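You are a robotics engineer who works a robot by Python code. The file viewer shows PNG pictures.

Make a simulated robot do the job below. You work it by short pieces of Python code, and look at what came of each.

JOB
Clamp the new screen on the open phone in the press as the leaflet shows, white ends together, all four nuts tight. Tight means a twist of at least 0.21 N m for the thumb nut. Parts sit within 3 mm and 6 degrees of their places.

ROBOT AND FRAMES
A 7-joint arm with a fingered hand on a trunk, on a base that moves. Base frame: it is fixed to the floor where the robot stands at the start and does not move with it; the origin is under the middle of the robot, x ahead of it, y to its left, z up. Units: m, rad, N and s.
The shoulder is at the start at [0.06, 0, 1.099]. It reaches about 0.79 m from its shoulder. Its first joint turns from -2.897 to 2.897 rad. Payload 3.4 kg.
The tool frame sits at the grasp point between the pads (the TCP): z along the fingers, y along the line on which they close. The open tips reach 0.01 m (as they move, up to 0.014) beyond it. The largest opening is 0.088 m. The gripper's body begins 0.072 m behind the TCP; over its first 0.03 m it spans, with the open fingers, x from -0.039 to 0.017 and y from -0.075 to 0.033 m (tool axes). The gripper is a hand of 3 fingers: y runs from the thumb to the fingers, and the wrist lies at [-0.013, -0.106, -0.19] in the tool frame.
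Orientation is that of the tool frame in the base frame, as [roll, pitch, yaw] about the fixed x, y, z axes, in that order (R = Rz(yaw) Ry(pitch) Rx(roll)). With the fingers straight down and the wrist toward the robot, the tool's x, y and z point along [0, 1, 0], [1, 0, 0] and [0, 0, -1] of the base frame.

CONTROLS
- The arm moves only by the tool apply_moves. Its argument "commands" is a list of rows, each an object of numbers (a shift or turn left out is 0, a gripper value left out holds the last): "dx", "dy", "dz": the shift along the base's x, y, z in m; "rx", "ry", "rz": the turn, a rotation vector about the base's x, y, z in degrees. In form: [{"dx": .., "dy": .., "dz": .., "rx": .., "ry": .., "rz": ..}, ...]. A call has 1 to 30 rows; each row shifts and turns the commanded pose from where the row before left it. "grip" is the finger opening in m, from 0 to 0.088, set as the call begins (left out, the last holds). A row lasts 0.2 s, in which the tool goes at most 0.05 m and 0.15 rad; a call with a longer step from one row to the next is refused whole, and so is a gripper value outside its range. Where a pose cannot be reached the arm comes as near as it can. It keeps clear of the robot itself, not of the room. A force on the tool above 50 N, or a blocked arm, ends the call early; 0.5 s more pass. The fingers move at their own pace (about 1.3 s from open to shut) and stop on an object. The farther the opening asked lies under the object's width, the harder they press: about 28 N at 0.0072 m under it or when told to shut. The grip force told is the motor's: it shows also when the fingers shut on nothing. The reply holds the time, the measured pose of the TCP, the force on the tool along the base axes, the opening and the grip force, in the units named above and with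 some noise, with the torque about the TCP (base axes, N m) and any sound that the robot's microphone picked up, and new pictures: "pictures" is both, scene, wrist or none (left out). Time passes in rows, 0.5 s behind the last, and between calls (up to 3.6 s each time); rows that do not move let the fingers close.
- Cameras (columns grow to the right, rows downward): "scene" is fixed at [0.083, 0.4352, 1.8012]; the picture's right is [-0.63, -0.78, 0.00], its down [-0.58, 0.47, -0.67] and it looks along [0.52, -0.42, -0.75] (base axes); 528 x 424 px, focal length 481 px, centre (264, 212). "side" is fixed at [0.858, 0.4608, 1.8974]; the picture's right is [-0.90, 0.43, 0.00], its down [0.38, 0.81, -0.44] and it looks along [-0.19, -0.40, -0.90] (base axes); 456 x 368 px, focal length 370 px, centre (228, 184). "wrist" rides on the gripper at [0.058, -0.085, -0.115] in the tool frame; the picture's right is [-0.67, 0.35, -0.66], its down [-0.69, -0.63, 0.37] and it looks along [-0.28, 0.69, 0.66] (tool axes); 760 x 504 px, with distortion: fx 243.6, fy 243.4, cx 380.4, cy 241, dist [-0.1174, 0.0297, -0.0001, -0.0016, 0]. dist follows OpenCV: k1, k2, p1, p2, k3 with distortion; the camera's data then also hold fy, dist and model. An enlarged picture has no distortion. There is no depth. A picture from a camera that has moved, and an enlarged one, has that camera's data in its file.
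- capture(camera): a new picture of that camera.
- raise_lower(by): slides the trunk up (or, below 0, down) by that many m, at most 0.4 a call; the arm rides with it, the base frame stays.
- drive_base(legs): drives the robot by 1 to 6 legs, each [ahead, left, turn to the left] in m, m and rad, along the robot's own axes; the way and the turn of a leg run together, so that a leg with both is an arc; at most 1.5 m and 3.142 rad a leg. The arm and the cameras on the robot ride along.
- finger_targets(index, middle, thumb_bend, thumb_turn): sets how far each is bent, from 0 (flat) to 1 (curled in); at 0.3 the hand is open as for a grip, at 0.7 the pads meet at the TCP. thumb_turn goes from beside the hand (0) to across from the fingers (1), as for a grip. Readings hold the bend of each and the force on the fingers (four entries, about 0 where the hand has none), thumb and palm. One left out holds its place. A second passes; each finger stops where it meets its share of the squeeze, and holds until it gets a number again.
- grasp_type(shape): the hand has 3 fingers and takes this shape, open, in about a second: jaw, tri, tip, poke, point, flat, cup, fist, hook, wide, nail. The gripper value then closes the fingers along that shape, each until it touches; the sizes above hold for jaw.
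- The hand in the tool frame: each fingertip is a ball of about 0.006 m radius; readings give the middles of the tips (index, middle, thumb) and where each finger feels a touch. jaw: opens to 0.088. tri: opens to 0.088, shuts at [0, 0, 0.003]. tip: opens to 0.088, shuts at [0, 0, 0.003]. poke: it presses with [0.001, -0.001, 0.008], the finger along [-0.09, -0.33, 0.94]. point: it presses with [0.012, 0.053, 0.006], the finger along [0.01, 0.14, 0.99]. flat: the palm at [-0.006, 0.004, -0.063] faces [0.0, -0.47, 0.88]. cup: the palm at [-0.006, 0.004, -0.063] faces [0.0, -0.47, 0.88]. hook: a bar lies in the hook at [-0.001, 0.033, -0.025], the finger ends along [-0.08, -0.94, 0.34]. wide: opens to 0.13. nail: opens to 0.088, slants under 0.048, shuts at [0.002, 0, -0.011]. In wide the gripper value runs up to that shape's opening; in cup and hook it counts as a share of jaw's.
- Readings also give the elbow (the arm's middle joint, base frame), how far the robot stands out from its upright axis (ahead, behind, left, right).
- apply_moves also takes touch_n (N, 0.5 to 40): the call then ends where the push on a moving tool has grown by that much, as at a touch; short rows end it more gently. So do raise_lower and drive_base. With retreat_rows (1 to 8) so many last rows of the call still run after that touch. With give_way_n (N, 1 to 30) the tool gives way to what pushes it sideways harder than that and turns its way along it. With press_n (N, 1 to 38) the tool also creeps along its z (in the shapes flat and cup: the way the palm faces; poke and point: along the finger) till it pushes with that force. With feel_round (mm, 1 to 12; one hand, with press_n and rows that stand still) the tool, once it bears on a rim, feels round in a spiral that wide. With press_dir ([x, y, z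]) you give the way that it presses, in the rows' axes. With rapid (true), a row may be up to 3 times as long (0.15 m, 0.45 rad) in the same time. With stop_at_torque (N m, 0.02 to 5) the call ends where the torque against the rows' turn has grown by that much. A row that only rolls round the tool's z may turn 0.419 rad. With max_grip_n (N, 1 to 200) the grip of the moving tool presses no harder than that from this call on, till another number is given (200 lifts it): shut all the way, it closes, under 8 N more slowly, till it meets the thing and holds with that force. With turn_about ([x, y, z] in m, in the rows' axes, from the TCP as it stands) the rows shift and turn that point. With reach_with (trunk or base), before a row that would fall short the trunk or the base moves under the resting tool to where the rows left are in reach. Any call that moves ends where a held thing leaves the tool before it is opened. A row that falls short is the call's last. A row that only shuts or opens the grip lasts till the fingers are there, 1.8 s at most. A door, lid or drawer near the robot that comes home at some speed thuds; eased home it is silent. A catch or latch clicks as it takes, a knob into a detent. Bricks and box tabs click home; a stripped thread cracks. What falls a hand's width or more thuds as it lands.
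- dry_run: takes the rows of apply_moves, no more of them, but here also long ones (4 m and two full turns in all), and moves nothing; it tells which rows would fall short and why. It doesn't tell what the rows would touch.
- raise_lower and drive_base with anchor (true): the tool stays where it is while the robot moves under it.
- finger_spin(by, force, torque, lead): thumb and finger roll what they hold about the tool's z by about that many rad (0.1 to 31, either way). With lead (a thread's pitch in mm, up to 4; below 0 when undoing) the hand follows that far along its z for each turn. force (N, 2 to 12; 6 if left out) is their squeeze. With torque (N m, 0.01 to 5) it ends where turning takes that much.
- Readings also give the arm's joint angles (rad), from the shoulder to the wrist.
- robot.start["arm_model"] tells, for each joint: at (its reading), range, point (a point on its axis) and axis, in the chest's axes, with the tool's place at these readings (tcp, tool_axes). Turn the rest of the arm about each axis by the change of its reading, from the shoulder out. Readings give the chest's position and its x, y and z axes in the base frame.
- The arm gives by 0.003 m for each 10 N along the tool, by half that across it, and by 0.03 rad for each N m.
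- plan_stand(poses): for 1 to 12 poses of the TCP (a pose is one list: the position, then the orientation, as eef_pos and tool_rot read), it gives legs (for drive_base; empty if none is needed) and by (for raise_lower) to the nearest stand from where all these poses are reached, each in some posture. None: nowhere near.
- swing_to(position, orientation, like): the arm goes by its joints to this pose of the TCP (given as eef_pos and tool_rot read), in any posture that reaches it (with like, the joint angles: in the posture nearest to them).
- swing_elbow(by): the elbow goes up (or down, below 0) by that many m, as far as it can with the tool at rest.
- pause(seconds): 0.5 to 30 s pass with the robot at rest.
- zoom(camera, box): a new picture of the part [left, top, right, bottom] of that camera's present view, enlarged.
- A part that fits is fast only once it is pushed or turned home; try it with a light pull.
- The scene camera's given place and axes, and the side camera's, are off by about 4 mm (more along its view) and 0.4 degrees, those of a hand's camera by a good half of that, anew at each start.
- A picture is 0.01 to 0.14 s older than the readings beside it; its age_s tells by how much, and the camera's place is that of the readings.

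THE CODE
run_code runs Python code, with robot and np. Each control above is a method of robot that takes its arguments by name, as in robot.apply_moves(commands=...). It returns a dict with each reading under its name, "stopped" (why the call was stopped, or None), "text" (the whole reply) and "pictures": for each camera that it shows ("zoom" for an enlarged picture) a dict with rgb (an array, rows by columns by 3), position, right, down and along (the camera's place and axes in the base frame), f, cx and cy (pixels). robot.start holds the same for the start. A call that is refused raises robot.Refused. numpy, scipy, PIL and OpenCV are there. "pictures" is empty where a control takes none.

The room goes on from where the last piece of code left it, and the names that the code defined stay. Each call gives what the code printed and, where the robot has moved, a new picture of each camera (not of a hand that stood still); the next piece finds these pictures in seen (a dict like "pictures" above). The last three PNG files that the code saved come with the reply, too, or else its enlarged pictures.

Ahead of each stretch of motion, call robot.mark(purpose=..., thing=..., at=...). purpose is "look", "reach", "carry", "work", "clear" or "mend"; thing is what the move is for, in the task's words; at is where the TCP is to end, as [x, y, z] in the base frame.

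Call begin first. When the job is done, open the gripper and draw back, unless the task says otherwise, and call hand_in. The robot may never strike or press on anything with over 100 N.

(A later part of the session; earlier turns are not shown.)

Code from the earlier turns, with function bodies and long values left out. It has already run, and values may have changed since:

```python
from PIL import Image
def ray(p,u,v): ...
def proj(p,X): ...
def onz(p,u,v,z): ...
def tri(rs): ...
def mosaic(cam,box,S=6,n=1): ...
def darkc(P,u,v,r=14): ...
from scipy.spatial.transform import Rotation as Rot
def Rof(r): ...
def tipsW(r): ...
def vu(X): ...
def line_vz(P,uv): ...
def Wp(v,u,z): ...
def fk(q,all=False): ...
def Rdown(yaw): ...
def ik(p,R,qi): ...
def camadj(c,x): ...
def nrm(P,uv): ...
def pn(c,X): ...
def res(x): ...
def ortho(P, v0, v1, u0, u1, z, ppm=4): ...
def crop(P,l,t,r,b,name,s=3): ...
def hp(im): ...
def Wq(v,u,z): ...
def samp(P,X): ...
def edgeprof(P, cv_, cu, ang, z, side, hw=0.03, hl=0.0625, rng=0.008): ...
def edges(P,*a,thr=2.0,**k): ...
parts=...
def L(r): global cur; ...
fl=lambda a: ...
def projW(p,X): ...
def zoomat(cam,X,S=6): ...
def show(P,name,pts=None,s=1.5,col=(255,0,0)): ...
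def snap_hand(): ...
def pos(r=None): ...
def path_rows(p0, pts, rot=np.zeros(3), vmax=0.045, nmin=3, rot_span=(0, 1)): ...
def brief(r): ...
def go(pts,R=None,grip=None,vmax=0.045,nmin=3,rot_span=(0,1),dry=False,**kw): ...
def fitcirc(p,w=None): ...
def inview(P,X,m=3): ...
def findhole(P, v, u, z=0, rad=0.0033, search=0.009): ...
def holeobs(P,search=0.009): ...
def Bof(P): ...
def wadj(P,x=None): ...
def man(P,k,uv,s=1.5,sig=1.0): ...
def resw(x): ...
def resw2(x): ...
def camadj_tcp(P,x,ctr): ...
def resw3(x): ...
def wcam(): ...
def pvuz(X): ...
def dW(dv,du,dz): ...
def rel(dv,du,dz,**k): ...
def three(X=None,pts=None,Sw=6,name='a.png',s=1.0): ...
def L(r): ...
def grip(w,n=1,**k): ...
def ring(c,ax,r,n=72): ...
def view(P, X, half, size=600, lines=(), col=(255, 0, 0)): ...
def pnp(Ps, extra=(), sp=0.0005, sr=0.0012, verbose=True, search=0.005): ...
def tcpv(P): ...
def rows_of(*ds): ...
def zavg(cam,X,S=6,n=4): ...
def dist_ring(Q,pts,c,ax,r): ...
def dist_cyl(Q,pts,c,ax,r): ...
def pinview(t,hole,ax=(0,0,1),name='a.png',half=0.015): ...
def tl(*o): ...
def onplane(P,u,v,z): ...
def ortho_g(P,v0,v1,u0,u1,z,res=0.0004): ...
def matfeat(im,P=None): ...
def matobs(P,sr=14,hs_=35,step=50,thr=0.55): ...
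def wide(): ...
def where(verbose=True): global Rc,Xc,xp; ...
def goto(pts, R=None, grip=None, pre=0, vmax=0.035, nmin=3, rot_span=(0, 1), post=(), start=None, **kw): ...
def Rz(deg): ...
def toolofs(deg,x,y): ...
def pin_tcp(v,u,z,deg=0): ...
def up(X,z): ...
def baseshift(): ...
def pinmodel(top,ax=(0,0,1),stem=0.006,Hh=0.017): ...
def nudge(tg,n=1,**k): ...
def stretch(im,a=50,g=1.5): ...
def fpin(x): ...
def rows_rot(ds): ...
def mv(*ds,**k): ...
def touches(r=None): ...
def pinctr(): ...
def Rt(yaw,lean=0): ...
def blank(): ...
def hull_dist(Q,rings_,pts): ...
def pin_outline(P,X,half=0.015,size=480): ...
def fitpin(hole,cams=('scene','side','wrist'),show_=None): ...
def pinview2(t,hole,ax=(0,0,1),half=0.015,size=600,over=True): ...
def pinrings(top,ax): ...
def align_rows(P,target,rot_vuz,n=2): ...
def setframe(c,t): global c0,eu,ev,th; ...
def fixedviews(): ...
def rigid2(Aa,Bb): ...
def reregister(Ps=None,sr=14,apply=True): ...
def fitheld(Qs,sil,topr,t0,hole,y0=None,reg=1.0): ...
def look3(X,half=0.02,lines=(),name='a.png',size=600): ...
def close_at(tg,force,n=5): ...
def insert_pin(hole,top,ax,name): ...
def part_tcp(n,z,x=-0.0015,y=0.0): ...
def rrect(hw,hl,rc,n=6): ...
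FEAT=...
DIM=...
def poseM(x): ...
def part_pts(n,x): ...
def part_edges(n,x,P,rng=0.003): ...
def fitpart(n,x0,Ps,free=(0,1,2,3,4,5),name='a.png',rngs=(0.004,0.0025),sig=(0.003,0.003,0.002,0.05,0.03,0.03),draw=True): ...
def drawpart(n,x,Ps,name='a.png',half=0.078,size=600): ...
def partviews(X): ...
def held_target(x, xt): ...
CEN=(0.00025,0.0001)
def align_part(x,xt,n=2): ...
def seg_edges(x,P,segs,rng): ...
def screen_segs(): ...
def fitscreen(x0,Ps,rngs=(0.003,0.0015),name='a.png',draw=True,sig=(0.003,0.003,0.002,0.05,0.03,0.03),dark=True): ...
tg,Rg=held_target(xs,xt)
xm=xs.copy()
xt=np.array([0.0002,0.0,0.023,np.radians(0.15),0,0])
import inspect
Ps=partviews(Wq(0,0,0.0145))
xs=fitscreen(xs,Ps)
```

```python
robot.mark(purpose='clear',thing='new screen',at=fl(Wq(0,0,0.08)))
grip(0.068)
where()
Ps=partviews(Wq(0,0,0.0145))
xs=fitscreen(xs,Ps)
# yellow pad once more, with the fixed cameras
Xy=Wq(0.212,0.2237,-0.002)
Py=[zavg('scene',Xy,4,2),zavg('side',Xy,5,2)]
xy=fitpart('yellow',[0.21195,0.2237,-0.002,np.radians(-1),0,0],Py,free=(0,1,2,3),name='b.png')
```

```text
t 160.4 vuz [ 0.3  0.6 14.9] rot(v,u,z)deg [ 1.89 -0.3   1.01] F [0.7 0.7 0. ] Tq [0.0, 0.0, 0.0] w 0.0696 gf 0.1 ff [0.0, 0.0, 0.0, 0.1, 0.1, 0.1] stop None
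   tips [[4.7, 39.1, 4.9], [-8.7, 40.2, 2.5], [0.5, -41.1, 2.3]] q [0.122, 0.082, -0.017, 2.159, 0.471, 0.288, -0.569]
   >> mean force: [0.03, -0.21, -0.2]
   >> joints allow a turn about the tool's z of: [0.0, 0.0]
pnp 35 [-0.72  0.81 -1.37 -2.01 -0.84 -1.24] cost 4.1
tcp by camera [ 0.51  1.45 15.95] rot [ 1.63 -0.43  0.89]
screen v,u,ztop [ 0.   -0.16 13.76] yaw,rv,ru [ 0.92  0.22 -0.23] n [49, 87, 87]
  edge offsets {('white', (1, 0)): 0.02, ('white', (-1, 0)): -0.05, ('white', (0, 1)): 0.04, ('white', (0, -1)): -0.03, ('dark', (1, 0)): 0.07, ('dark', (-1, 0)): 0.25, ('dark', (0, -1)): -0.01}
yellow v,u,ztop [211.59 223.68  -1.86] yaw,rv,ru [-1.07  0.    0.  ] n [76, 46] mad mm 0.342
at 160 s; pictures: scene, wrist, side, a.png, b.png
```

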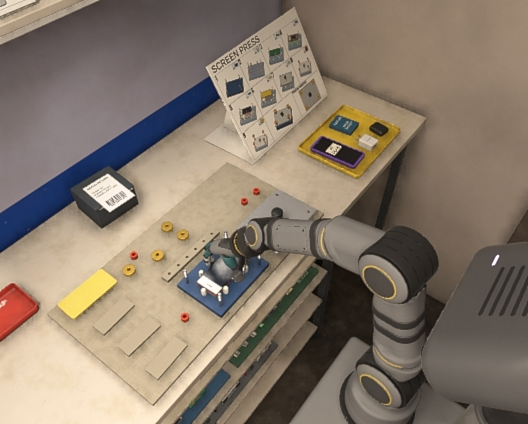

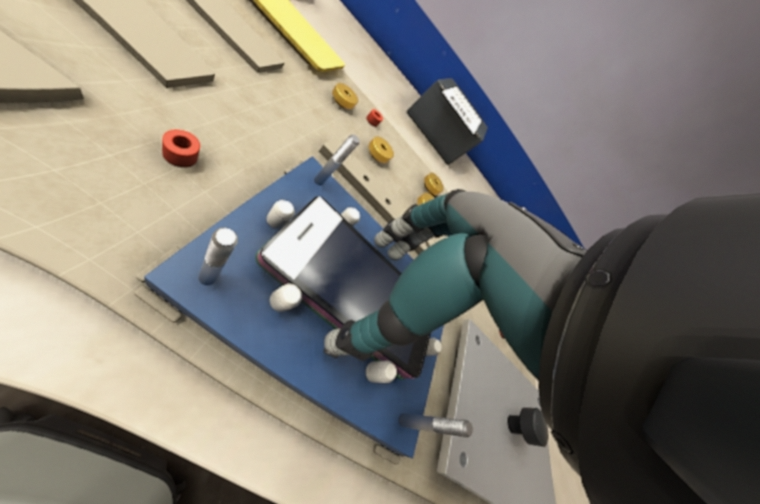

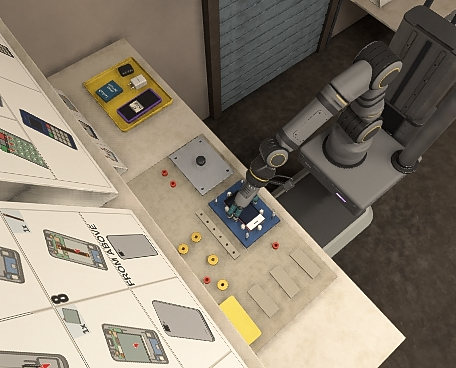

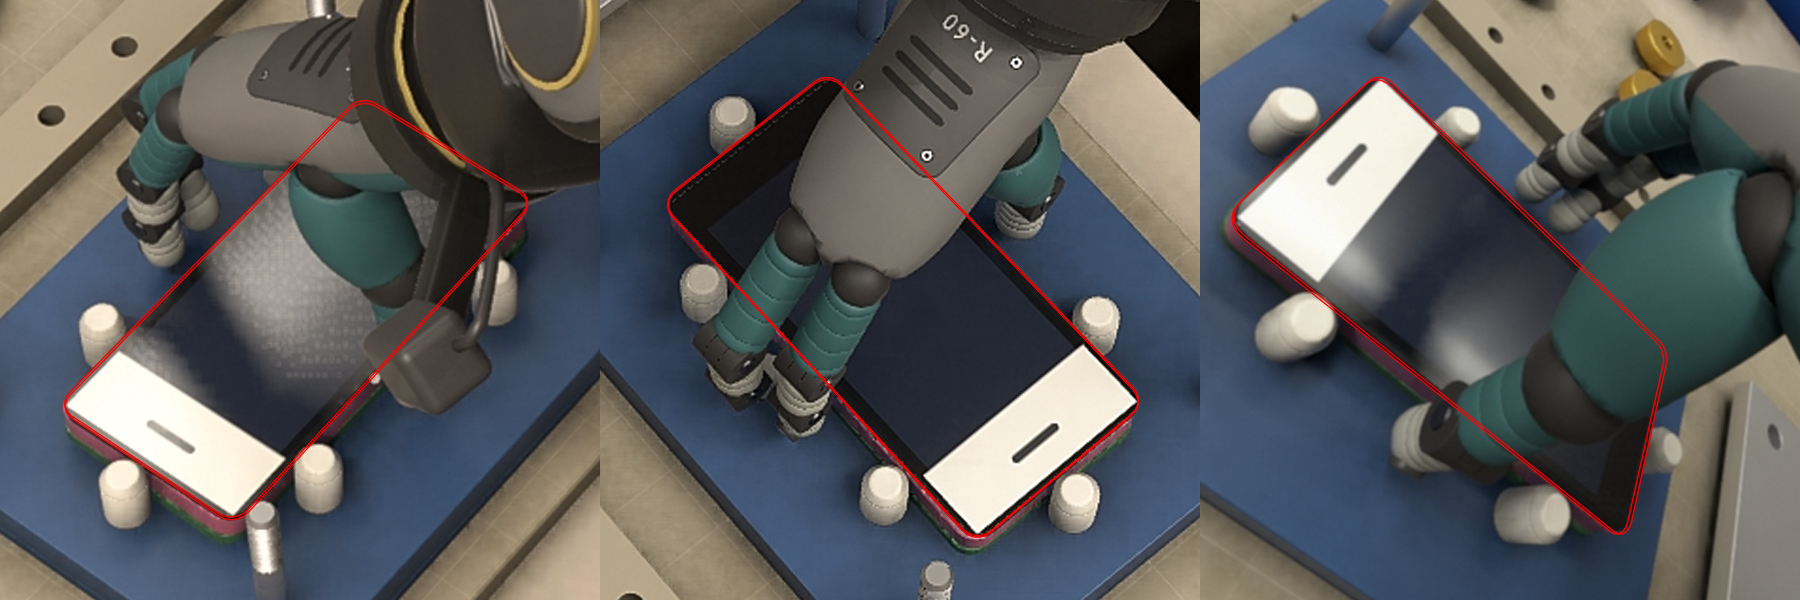

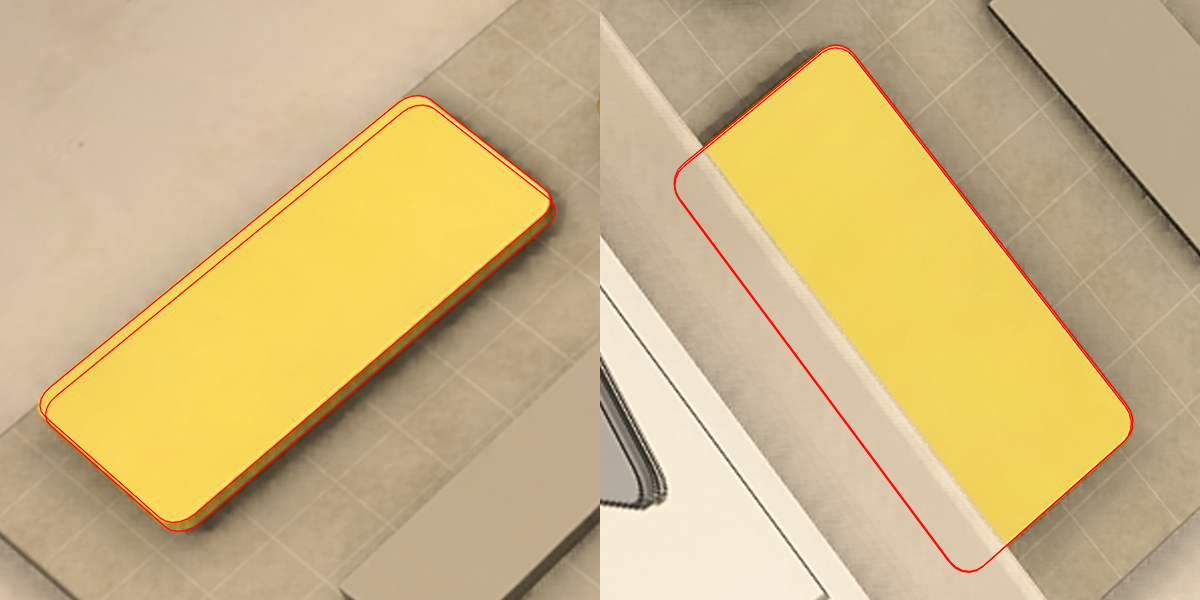

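```python
parts['yellow']=(xy[0],xy[1],xy[3],xy[2])
tg=part_tcp('yellow',0.018)
R=Rt(np.degrees(xy[3]))
pts=[up(Xc,0.06),up(Xc,0.082),Wq(0.04,0.04,0.085),Wq(0.17,0.18,0.075),up(tg,0.05),tg]
rot=Rot.from_matrix(R@Rof(cur).T).as_rotvec()
rows=path_rows(Xc,pts,rot,0.035,3,(0.15,1))
print(len(rows),robot.dry_run(commands=rows)['text'])
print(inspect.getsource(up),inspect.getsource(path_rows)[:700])
```

```text
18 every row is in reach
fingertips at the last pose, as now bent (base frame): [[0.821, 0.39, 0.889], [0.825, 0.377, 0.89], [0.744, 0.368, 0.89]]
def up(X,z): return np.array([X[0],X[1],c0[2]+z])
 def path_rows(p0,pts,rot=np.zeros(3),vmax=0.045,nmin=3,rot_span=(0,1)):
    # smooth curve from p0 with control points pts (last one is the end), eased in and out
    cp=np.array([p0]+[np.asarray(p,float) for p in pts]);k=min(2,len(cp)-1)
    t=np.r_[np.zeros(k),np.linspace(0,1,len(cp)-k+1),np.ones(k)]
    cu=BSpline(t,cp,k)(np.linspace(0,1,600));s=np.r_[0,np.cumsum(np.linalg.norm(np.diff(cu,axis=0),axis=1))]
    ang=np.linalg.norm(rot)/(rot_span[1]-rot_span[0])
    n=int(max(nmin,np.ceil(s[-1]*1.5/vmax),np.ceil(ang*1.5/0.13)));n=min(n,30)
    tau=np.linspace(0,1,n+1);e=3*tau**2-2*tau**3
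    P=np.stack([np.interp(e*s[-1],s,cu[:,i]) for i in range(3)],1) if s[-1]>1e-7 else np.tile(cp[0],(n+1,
at 160 s; pictures: scene, wrist, side
```

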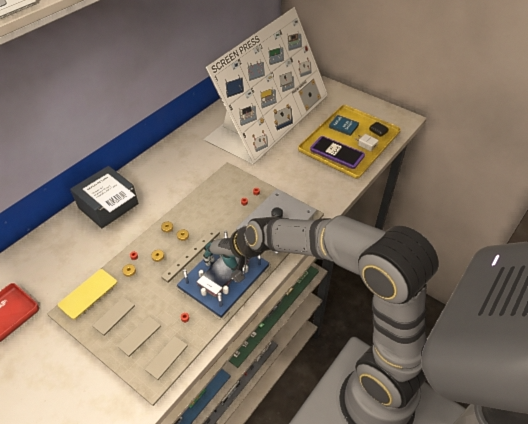

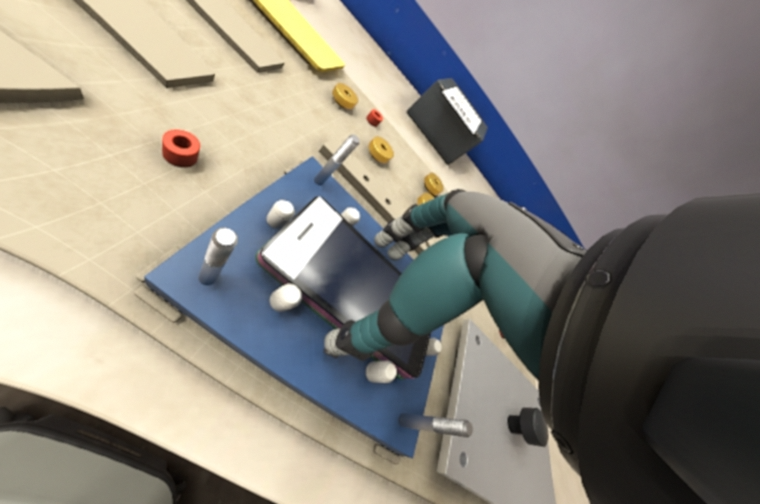

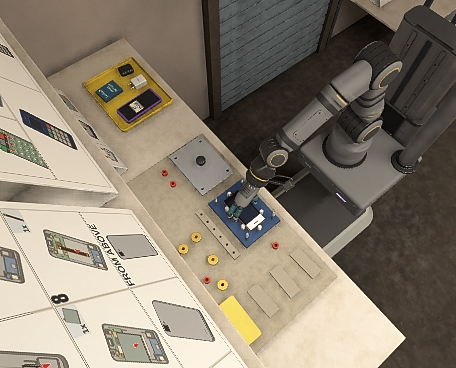

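```python
robot.mark(purpose='reach',thing='yellow pad',at=fl(part_tcp('yellow',-0.001)))
goto(pts,R,rot_span=(0.15,1))
where()
Ps=partviews(Xy)
xy=fitpart('yellow',xy,Ps,free=(0,1,2,3),name='a.png')
```

```text
t 164.5 vuz [213.3 226.2  16.8] rot(v,u,z)deg [ 0.    0.09 -1.21] F [0.4 0.5 0.2] Tq [0.05, 0.02, 0.0] w 0.0696 gf 0.1 ff [0.0, 0.1, 0.1, 0.1, 0.0, 0.0] stop None
   tips [[5.1, 39.7, 4.5], [-8.7, 40.2, 2.5], [0.5, -41.1, 2.3]] q [-0.365, 1.098, -0.049, 0.562, -0.22, 0.883, 0.449]
   >> joints allow a turn about the tool's z of: [0.175, -0.524]
pnp 20 [ 0.61 -0.34 -2.22 -0.87 -0.88  0.5 ] cost 4.9
tcp by camera [212.93 225.17  17.46] rot [-0.16  0.17 -1.14]
yellow v,u,ztop [211.66 224.    -1.9 ] yaw,rv,ru [-1.04  0.    0.  ] n [42, 32, 56] mad mm 0.135
at 165 s; pictures: scene, wrist, side, a.png
```

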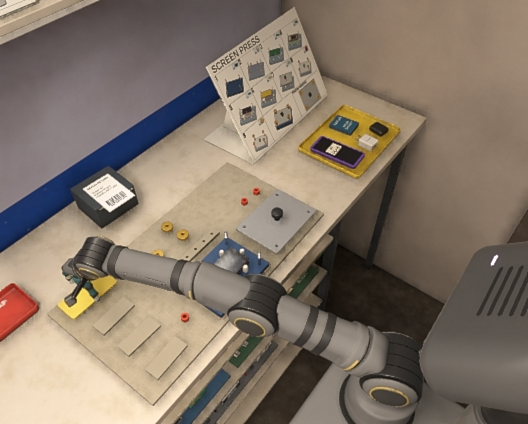

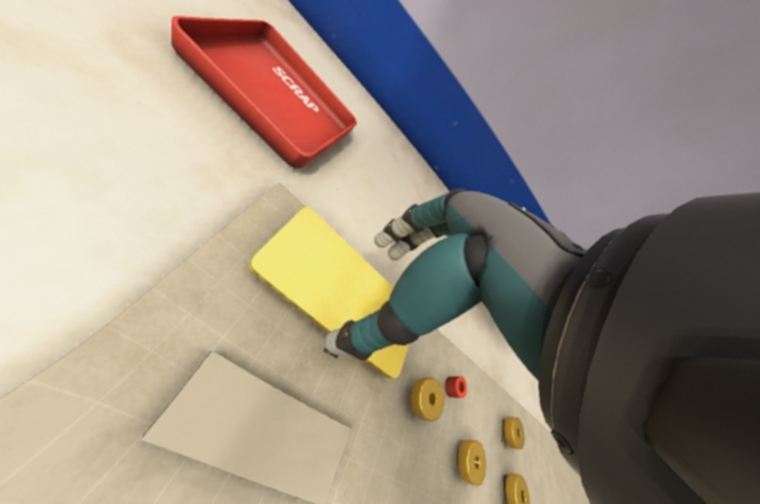

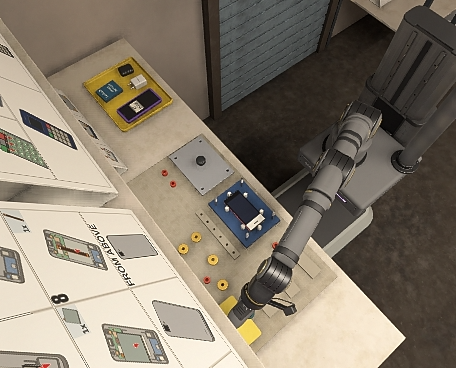

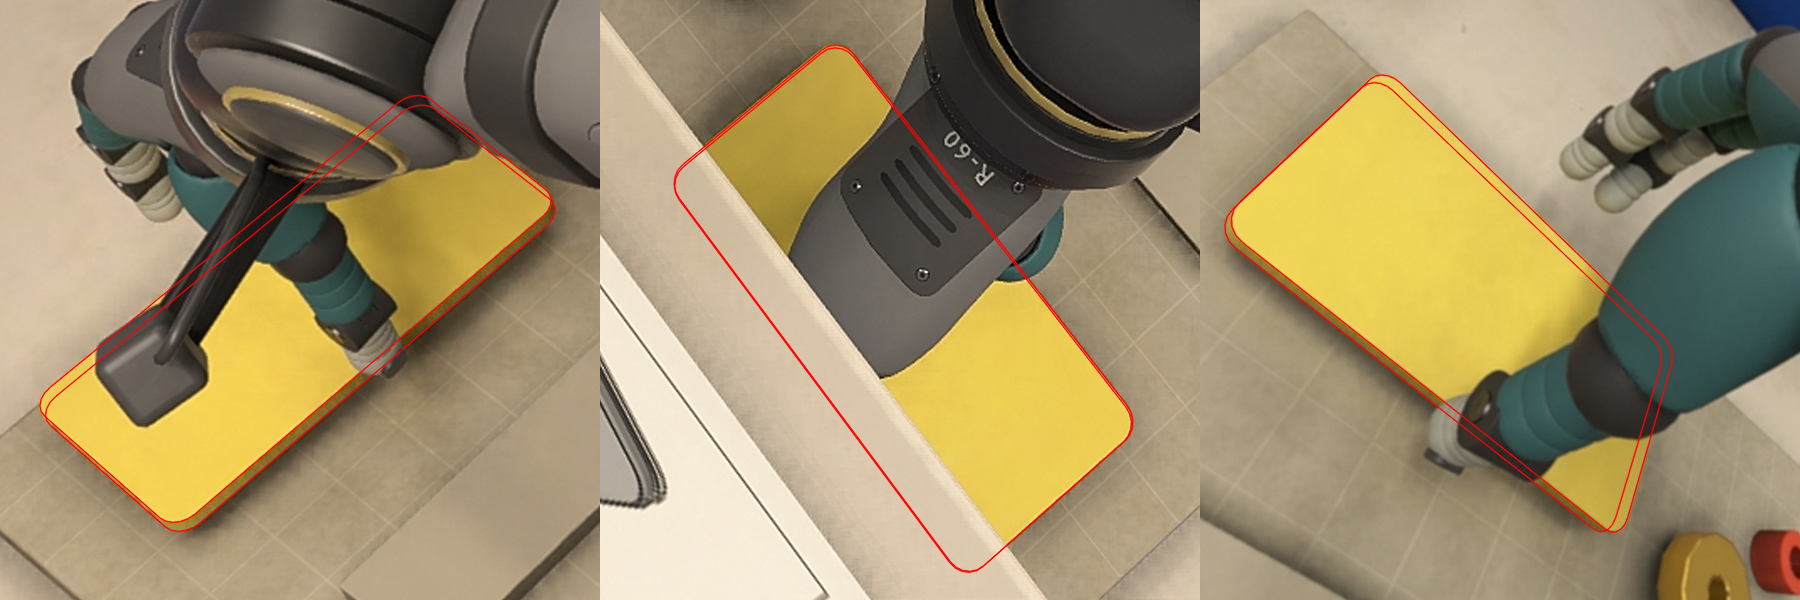

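```python
parts['yellow']=(xy[0],xy[1],xy[3],xy[2])
tg=part_tcp('yellow',-0.0008)
goto([(Xc+tg)/2,tg],None,vmax=0.012,nmin=3)
where()
Ps=partviews(Xy)
look3(Xy,0.06)
```

```text
t 166.3 vuz [211.2 225.4   0.6] rot(v,u,z)deg [-0.   -0.03 -1.21] F [-0.2  0.8  0.2] Tq [0.03, -0.01, 0.01] w 0.0696 gf 0.0 ff [0.0, 0.0, 0.0, 0.1, 0.1, 0.0] stop None
   tips [[5.1, 39.7, 4.5], [-8.7, 40.2, 2.5], [0.5, -41.1, 2.3]] q [-0.372, 1.091, -0.058, 0.634, -0.225, 0.822, 0.468]
   >> joints allow a turn about the tool's z of: [0.175, -0.698]
pnp 13 [-0.87  1.02 -0.19 -3.25 -1.28  0.35] cost 2.4
tcp by camera [211.87 225.75  -0.54] rot [-0.15  0.12 -1.13]
at 166 s; pictures: scene, wrist, side, a.png
```

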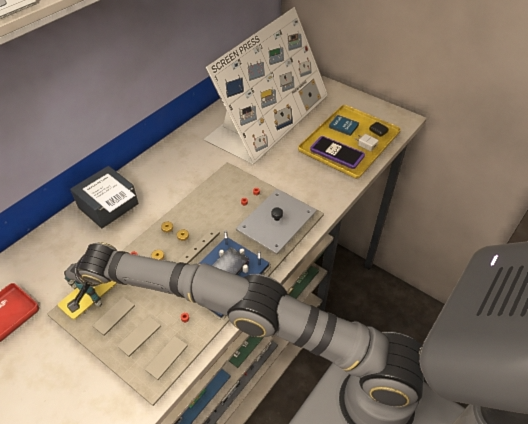

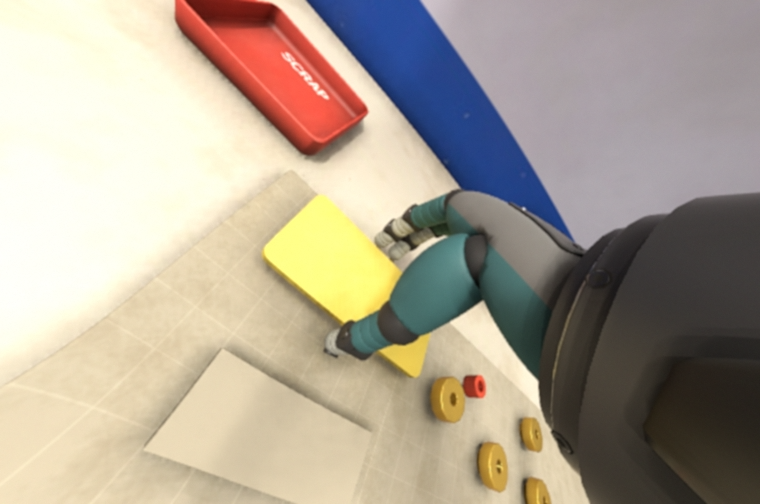

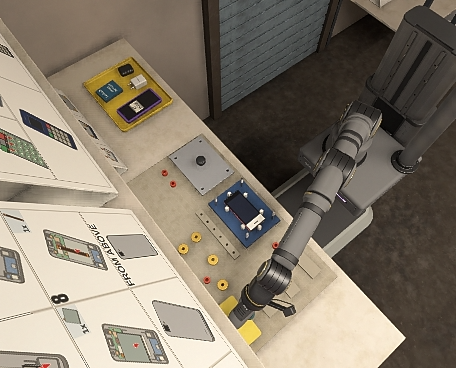

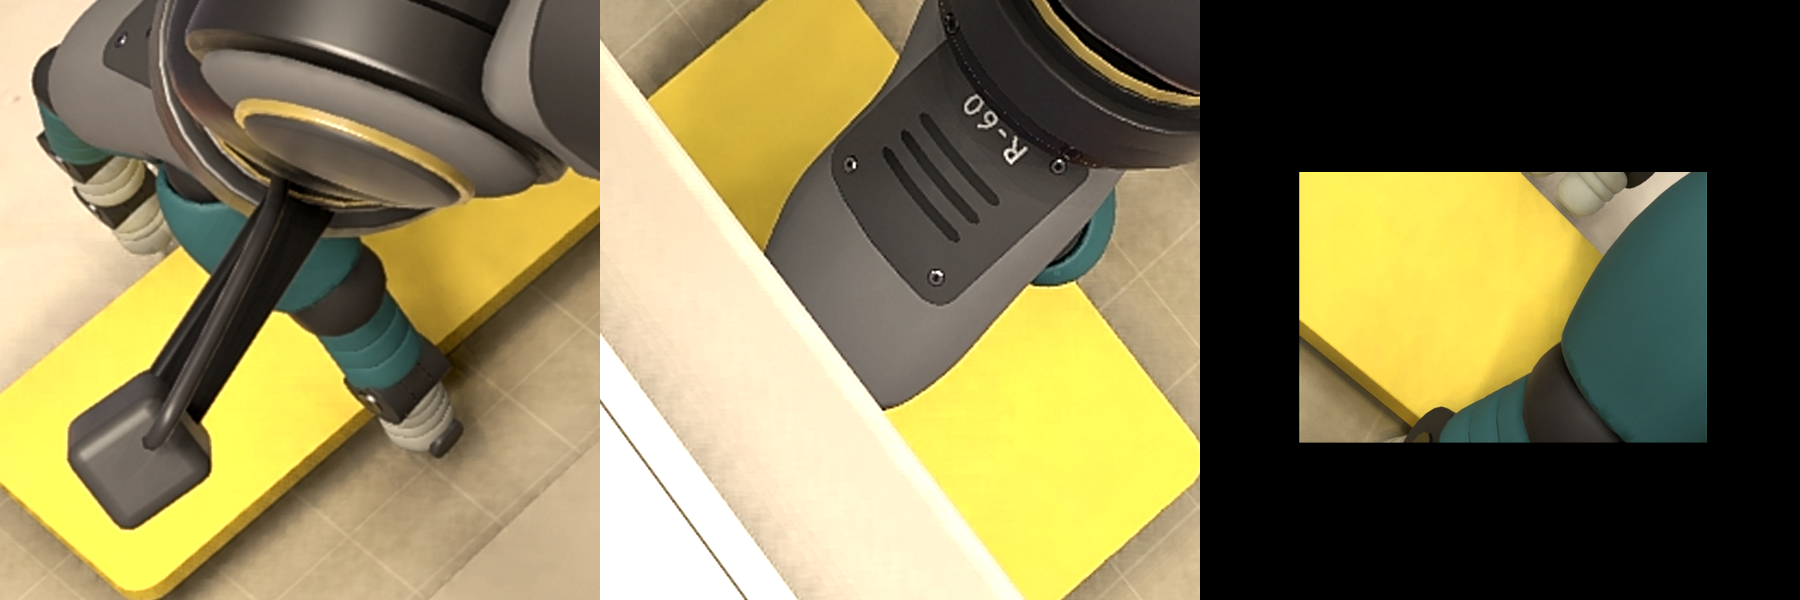

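```python
close_at(tg,9,n=4)
print(cur['touch'])
where()
Ps=partviews(Xy)
xy=fitpart('yellow',xy,Ps,name='a.png')
```

```text
t 168.2 vuz [210.6 225.    0.2] rot(v,u,z)deg [ 0.    0.09 -1.21] F [ 1.2 -0.3 -0.2] Tq [-0.03, 0.04, 0.01] w 0.0532 gf 9.0 ff [4.8, 3.3, 0.0, 0.0, 8.1, 0.0] stop None
   tips [[5.6, 31.7, 3.9], [-8.8, 32.0, 3.5], [0.4, -34.8, 2.7]] q [-0.372, 1.084, -0.058, 0.646, -0.225, 0.817, 0.469]
   >> mean force: [-0.01, -0.04, 0.04]
   >> touch: [[0.0046, 0.0279, 0.003], [-0.0089, 0.0284, 0.0037], [0.0005, -0.0316, 0.0023]]
   >> joints allow a turn about the tool's z of: [0.175, -0.698]
[[0.0046, 0.0279, 0.003], [-0.0089, 0.0284, 0.0037], [0.0005, -0.0316, 0.0023]]
pnp 14 [-0.81  0.79 -0.04 -3.17 -1.22  0.38] cost 2.7
tcp by camera [211.22 225.15  -0.72] rot [-0.15  0.14 -1.14]
yellow v,u,ztop [209.69 223.47  -1.92] yaw,rv,ru [-1.36 -0.15 -0.28] n [45, 34, 56] mad mm 0.144
at 168 s; pictures: scene, wrist, side, a.png
```

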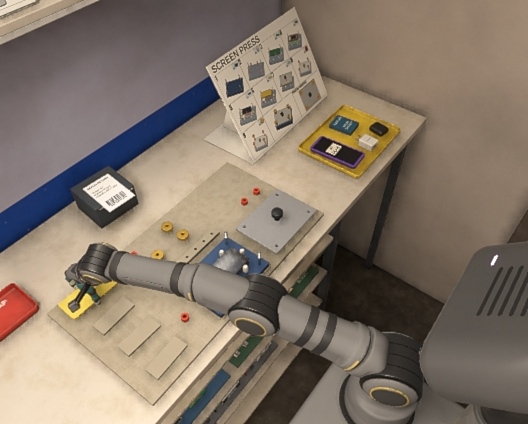

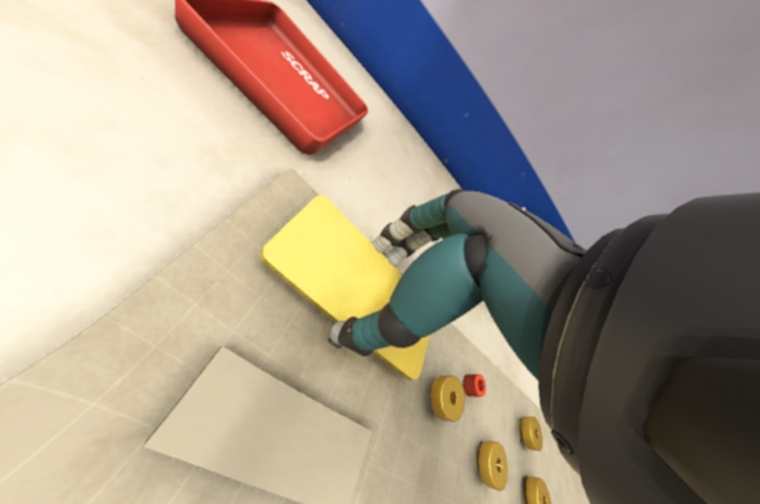

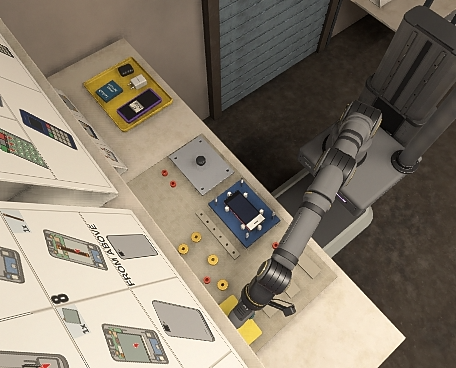

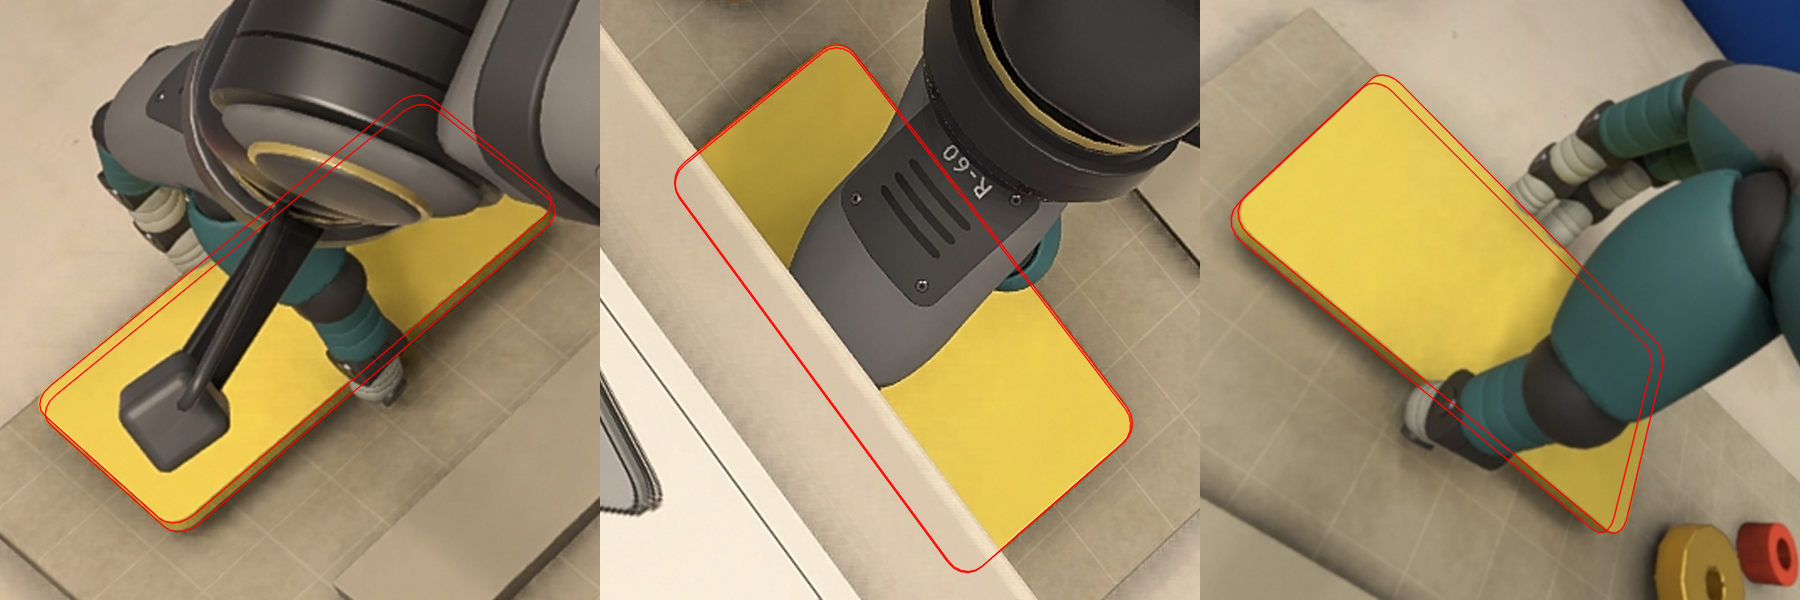

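```python
Xs=Wq(0,0,0.013)
P1=zavg('side',Xs,6,4);P2=zavg('scene',Xs,6,4)
xs2=fitscreen(xs,[P1],name='b.png')
Image.fromarray(np.hstack([view(P,Xs,0.085,800)[0] for P in (P1,P2)])).save('a.png')
print(CEN)
```

```text
screen v,u,ztop [ 0.29  0.24 15.  ] yaw,rv,ru [0.85 0.53 0.32] n [108]
  edge offsets {('white', (1, 0)): -0.05, ('white', (-1, 0)): -0.12, ('white', (0, 1)): -0.01, ('white', (0, -1)): -0.01, ('dark', (1, 0)): 0.07, ('dark', (-1, 0)): 0.03, ('dark', (0, -1)): -0.01}
(0.00025, 0.0001)
at 168 s; pictures: b.png, a.png
```

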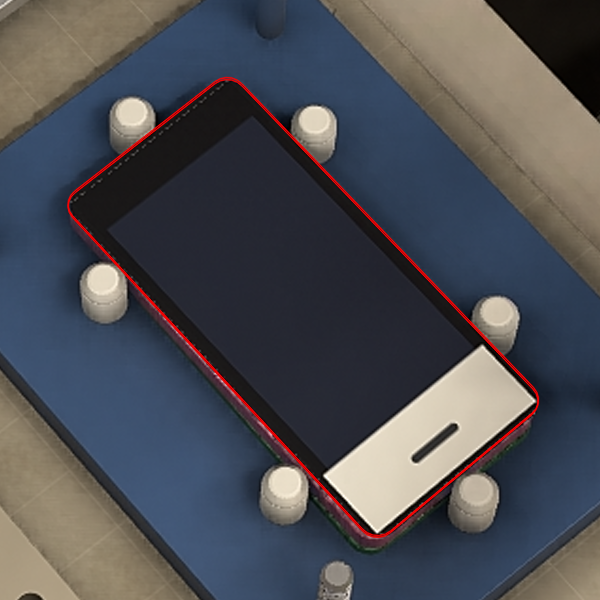

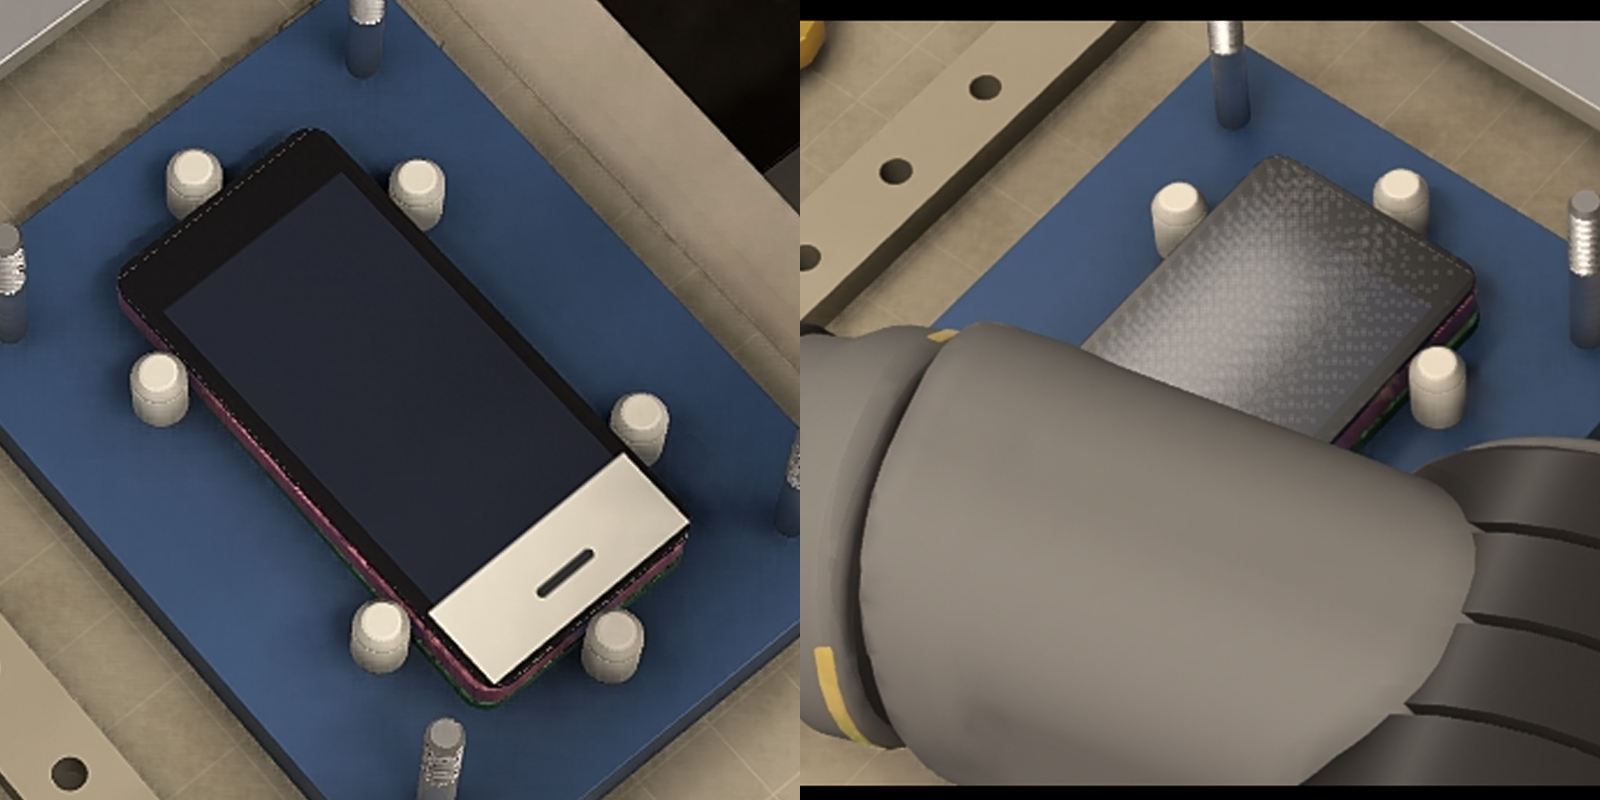

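```python
xt=np.array([CEN[0],CEN[1],0.030,np.radians(0.2),0,0])
tg,Rg=held_target(xy,xt)
robot.mark(purpose='carry',thing='yellow pad',at=fl(up(tg,0.0205)))
pts=[up(Xc,0.04),Wq(0.19,0.2,0.08),Wq(0.04,0.04,0.082),up(tg,0.08),up(tg,0.06),tg]
goto(pts,Rg,rot_span=(0.1,0.8))
where()
Ps=partviews(Wq(0,0,0.03))
xy=fitpart('yellow',xt,Ps,name='a.png')
```

```text
t 173.0 vuz [ 0.8  2.4 31.4] rot(v,u,z)deg [0.06 0.38 0.5 ] F [-0.1 -0.2  0.1] Tq [-0.01, 0.03, -0.02] w 0.0536 gf 9.5 ff [4.6, 3.4, 0.0, 0.0, 8.1, 0.1] stop None
   tips [[4.7, 32.5, 4.4], [-8.8, 32.0, 3.5], [0.6, -34.9, 3.2]] q [0.068, 0.052, -0.047, 2.128, 0.26, 0.339, -0.356]
   >> touch: [[0.0045, 0.028, 0.0028], [-0.0089, 0.0284, 0.0032], [0.0001, -0.0309, 0.0033]]
   >> joints allow a turn about the tool's z of: [0.0, 0.0]
pnp 36 [-0.36 -0.2  -0.17 -2.38 -2.75 -0.54] cost 3.6
tcp by camera [ 0.71  1.36 31.93] rot [-0.22  0.41  0.47]
yellow v,u,ztop [-0.64 -0.64 30.83] yaw,rv,ru [-0.5   0.7  -0.58] n [47, 54, 56] mad mm 0.301
at 173 s; pictures: scene, wrist, side, a.png
```

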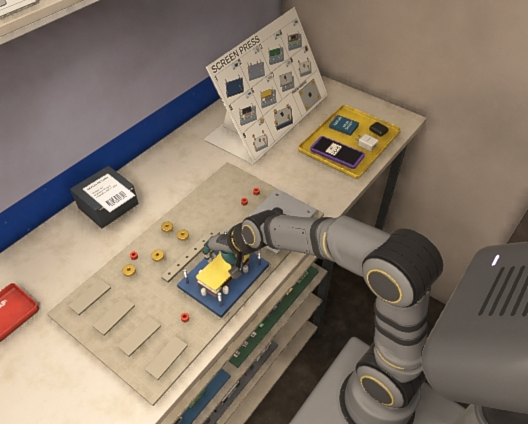

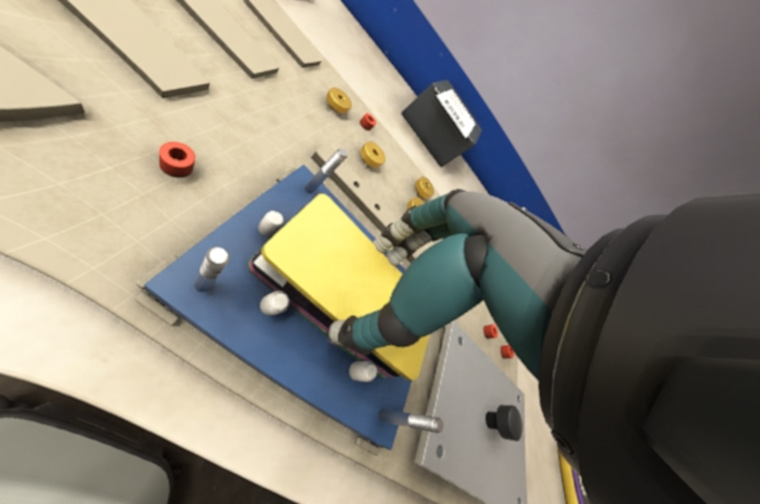

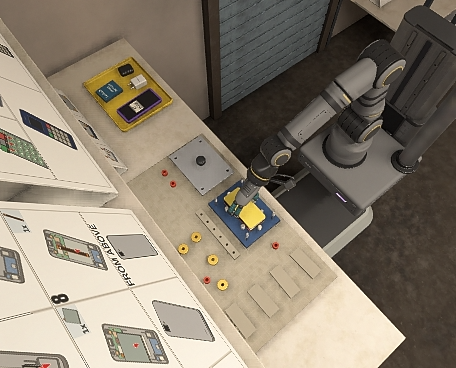

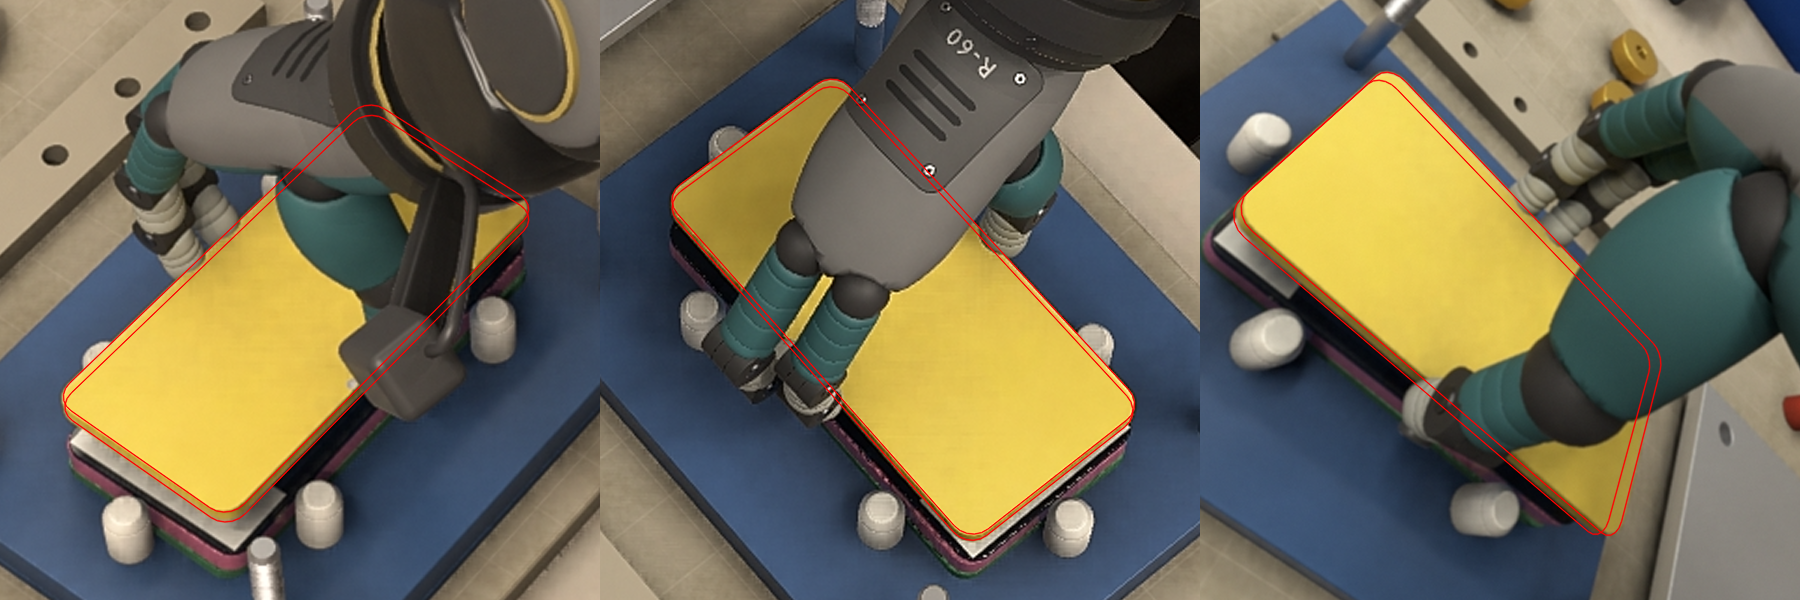

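```python
xt=np.array([CEN[0],CEN[1],0.0215,np.radians(0.2),xy[4]*0.5,xy[5]*0.5])
rows=align_part(xy,xt,3)+[(0,0,-0.001)]*4
mv(*rows,touch_n=1.5)
where()
Ps=partviews(Wq(0,0,0.018))
xy=fitpart('yellow',[CEN[0],CEN[1],0.018,0,0,0],Ps,name='a.png')
```

```text
t 175.3 vuz [ 1.8  3.2 20.4] rot(v,u,z)deg [0.05 0.32 0.96] F [-0.5 -0.3  1.1] Tq [0.0, -0.03, 0.02] w 0.0549 gf 9.9 ff [4.5, 3.2, 0.1, 0.0, 8.3, 0.0] stop stopped in row 7: the force on the tool changed by as much as was asked; the commanded pose now lies on the row's line, as far along as the tool got
   tips [[4.7, 32.5, 4.4], [-8.8, 32.0, 3.5], [-0.5, -34.9, 3.0]] q [0.077, 0.08, -0.038, 2.14, 0.309, 0.302, -0.412]
   >> touch: [[0.0045, 0.028, 0.0029], [-0.0084, 0.0286, 0.0029], [-0.0008, -0.0306, 0.0034]]
   >> joints allow a turn about the tool's z of: [0.0, 0.0]
   >> stopped in row 7: the force on the tool changed by as much as was asked; the commanded pose now lies on the row's line, as far along as the tool got
pnp 38 [ 0.04 -0.74 -0.99 -1.31 -0.97 -0.81] cost 2.8
tcp by camera [ 1.8   2.71 19.61] rot [-0.24  0.34  0.94]
yellow v,u,ztop [ 0.27  0.66 18.97] yaw,rv,ru [ 0.61 -0.15 -0.76] n [45, 55, 56] mad mm 0.237
at 175 s; pictures: scene, wrist, side, a.png
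```

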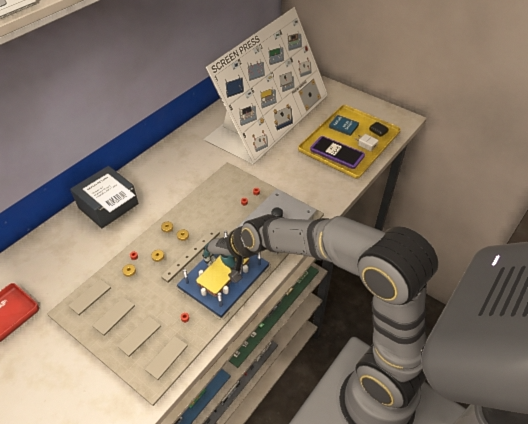

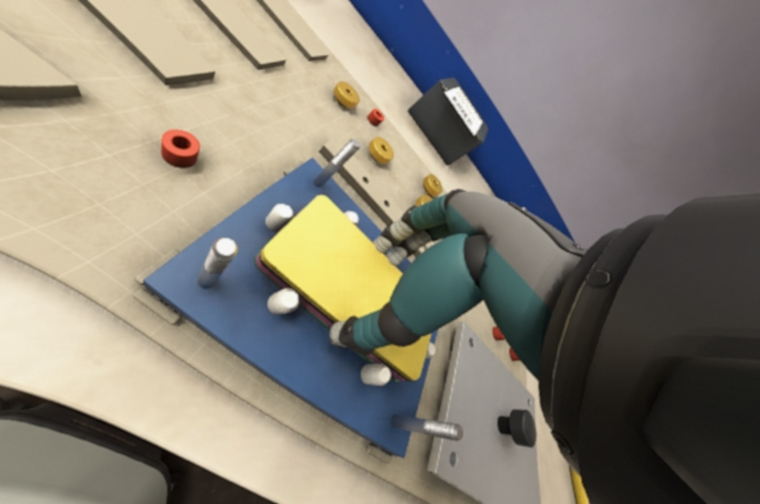

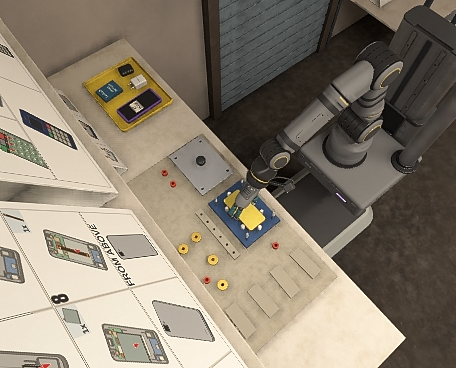

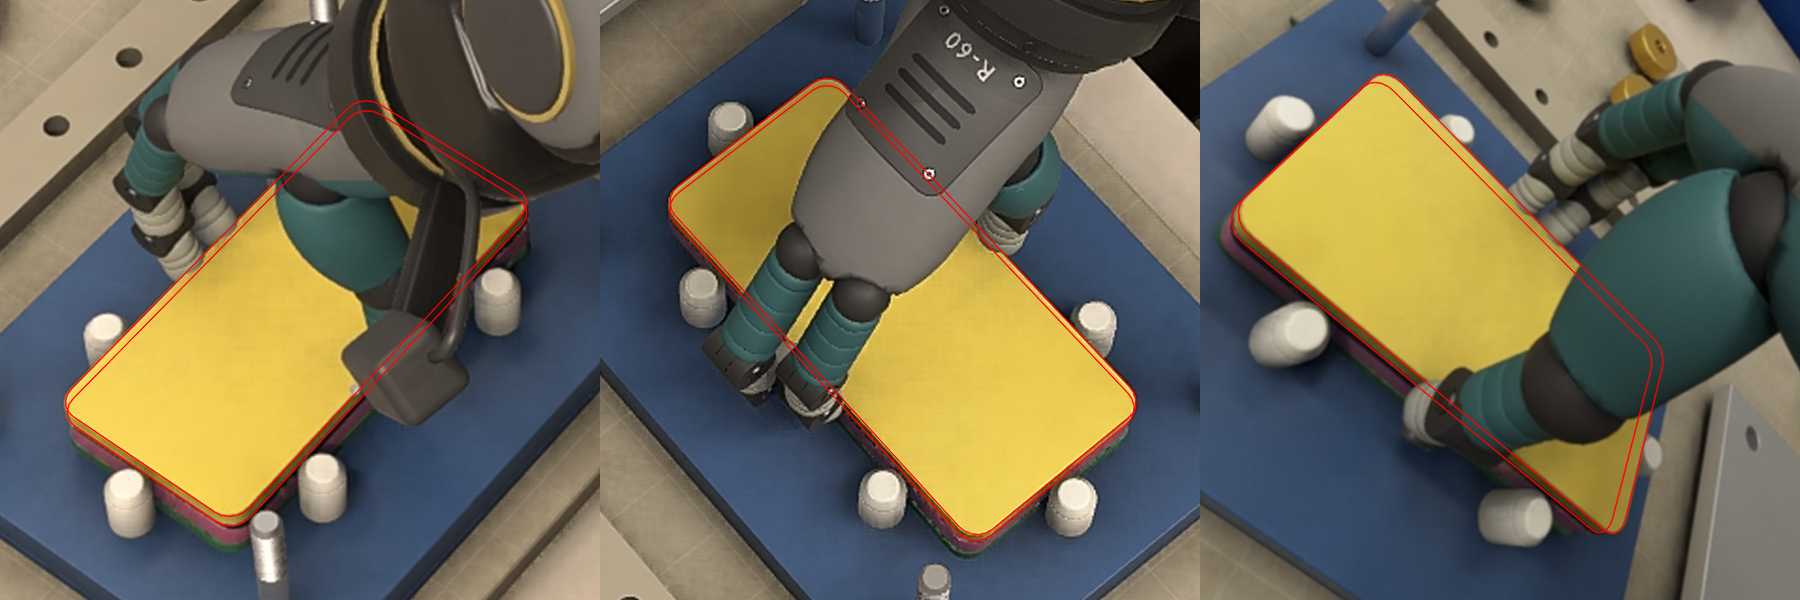

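```python
robot.mark(purpose='clear',thing='yellow pad',at=fl(Wq(0,0,0.08)))
grip(0.068)
where()
Ps=partviews(Wq(0,0,0.018))
xy=fitpart('yellow',xy,Ps,name='b.png')
Xk=Wq(0.0005,-0.2087,0.02)
Qs=look3(Xk,0.035)
```

```text
t 176.4 vuz [ 2.   2.6 19.2] rot(v,u,z)deg [0.05 0.32 0.96] F [-0.6 -0.  -0.2] Tq [0.01, -0.01, -0.01] w 0.069 gf 0.1 ff [0.0, 0.0, 0.1, 0.0, 0.0, 0.0] stop None
   tips [[5.4, 39.4, 2.4], [-8.7, 39.8, 2.8], [-1.2, -41.2, 2.9]] q [0.079, 0.08, -0.037, 2.14, 0.309, 0.3, -0.414]
   >> mean force: [-0.34, -0.06, 0.69]
   >> joints allow a turn about the tool's z of: [0.0, 0.0]
pnp 37 [ 0.08 -0.77 -1.12 -1.1  -1.13 -0.76] cost 3.2
tcp by camera [ 1.96  2.65 18.92] rot [-0.22  0.37  0.95]
yellow v,u,ztop [ 0.31  0.73 19.15] yaw,rv,ru [ 0.63 -0.21 -1.07] n [45, 56, 56] mad mm 0.245
at 176 s; pictures: scene, wrist, side, b.png, a.png
```

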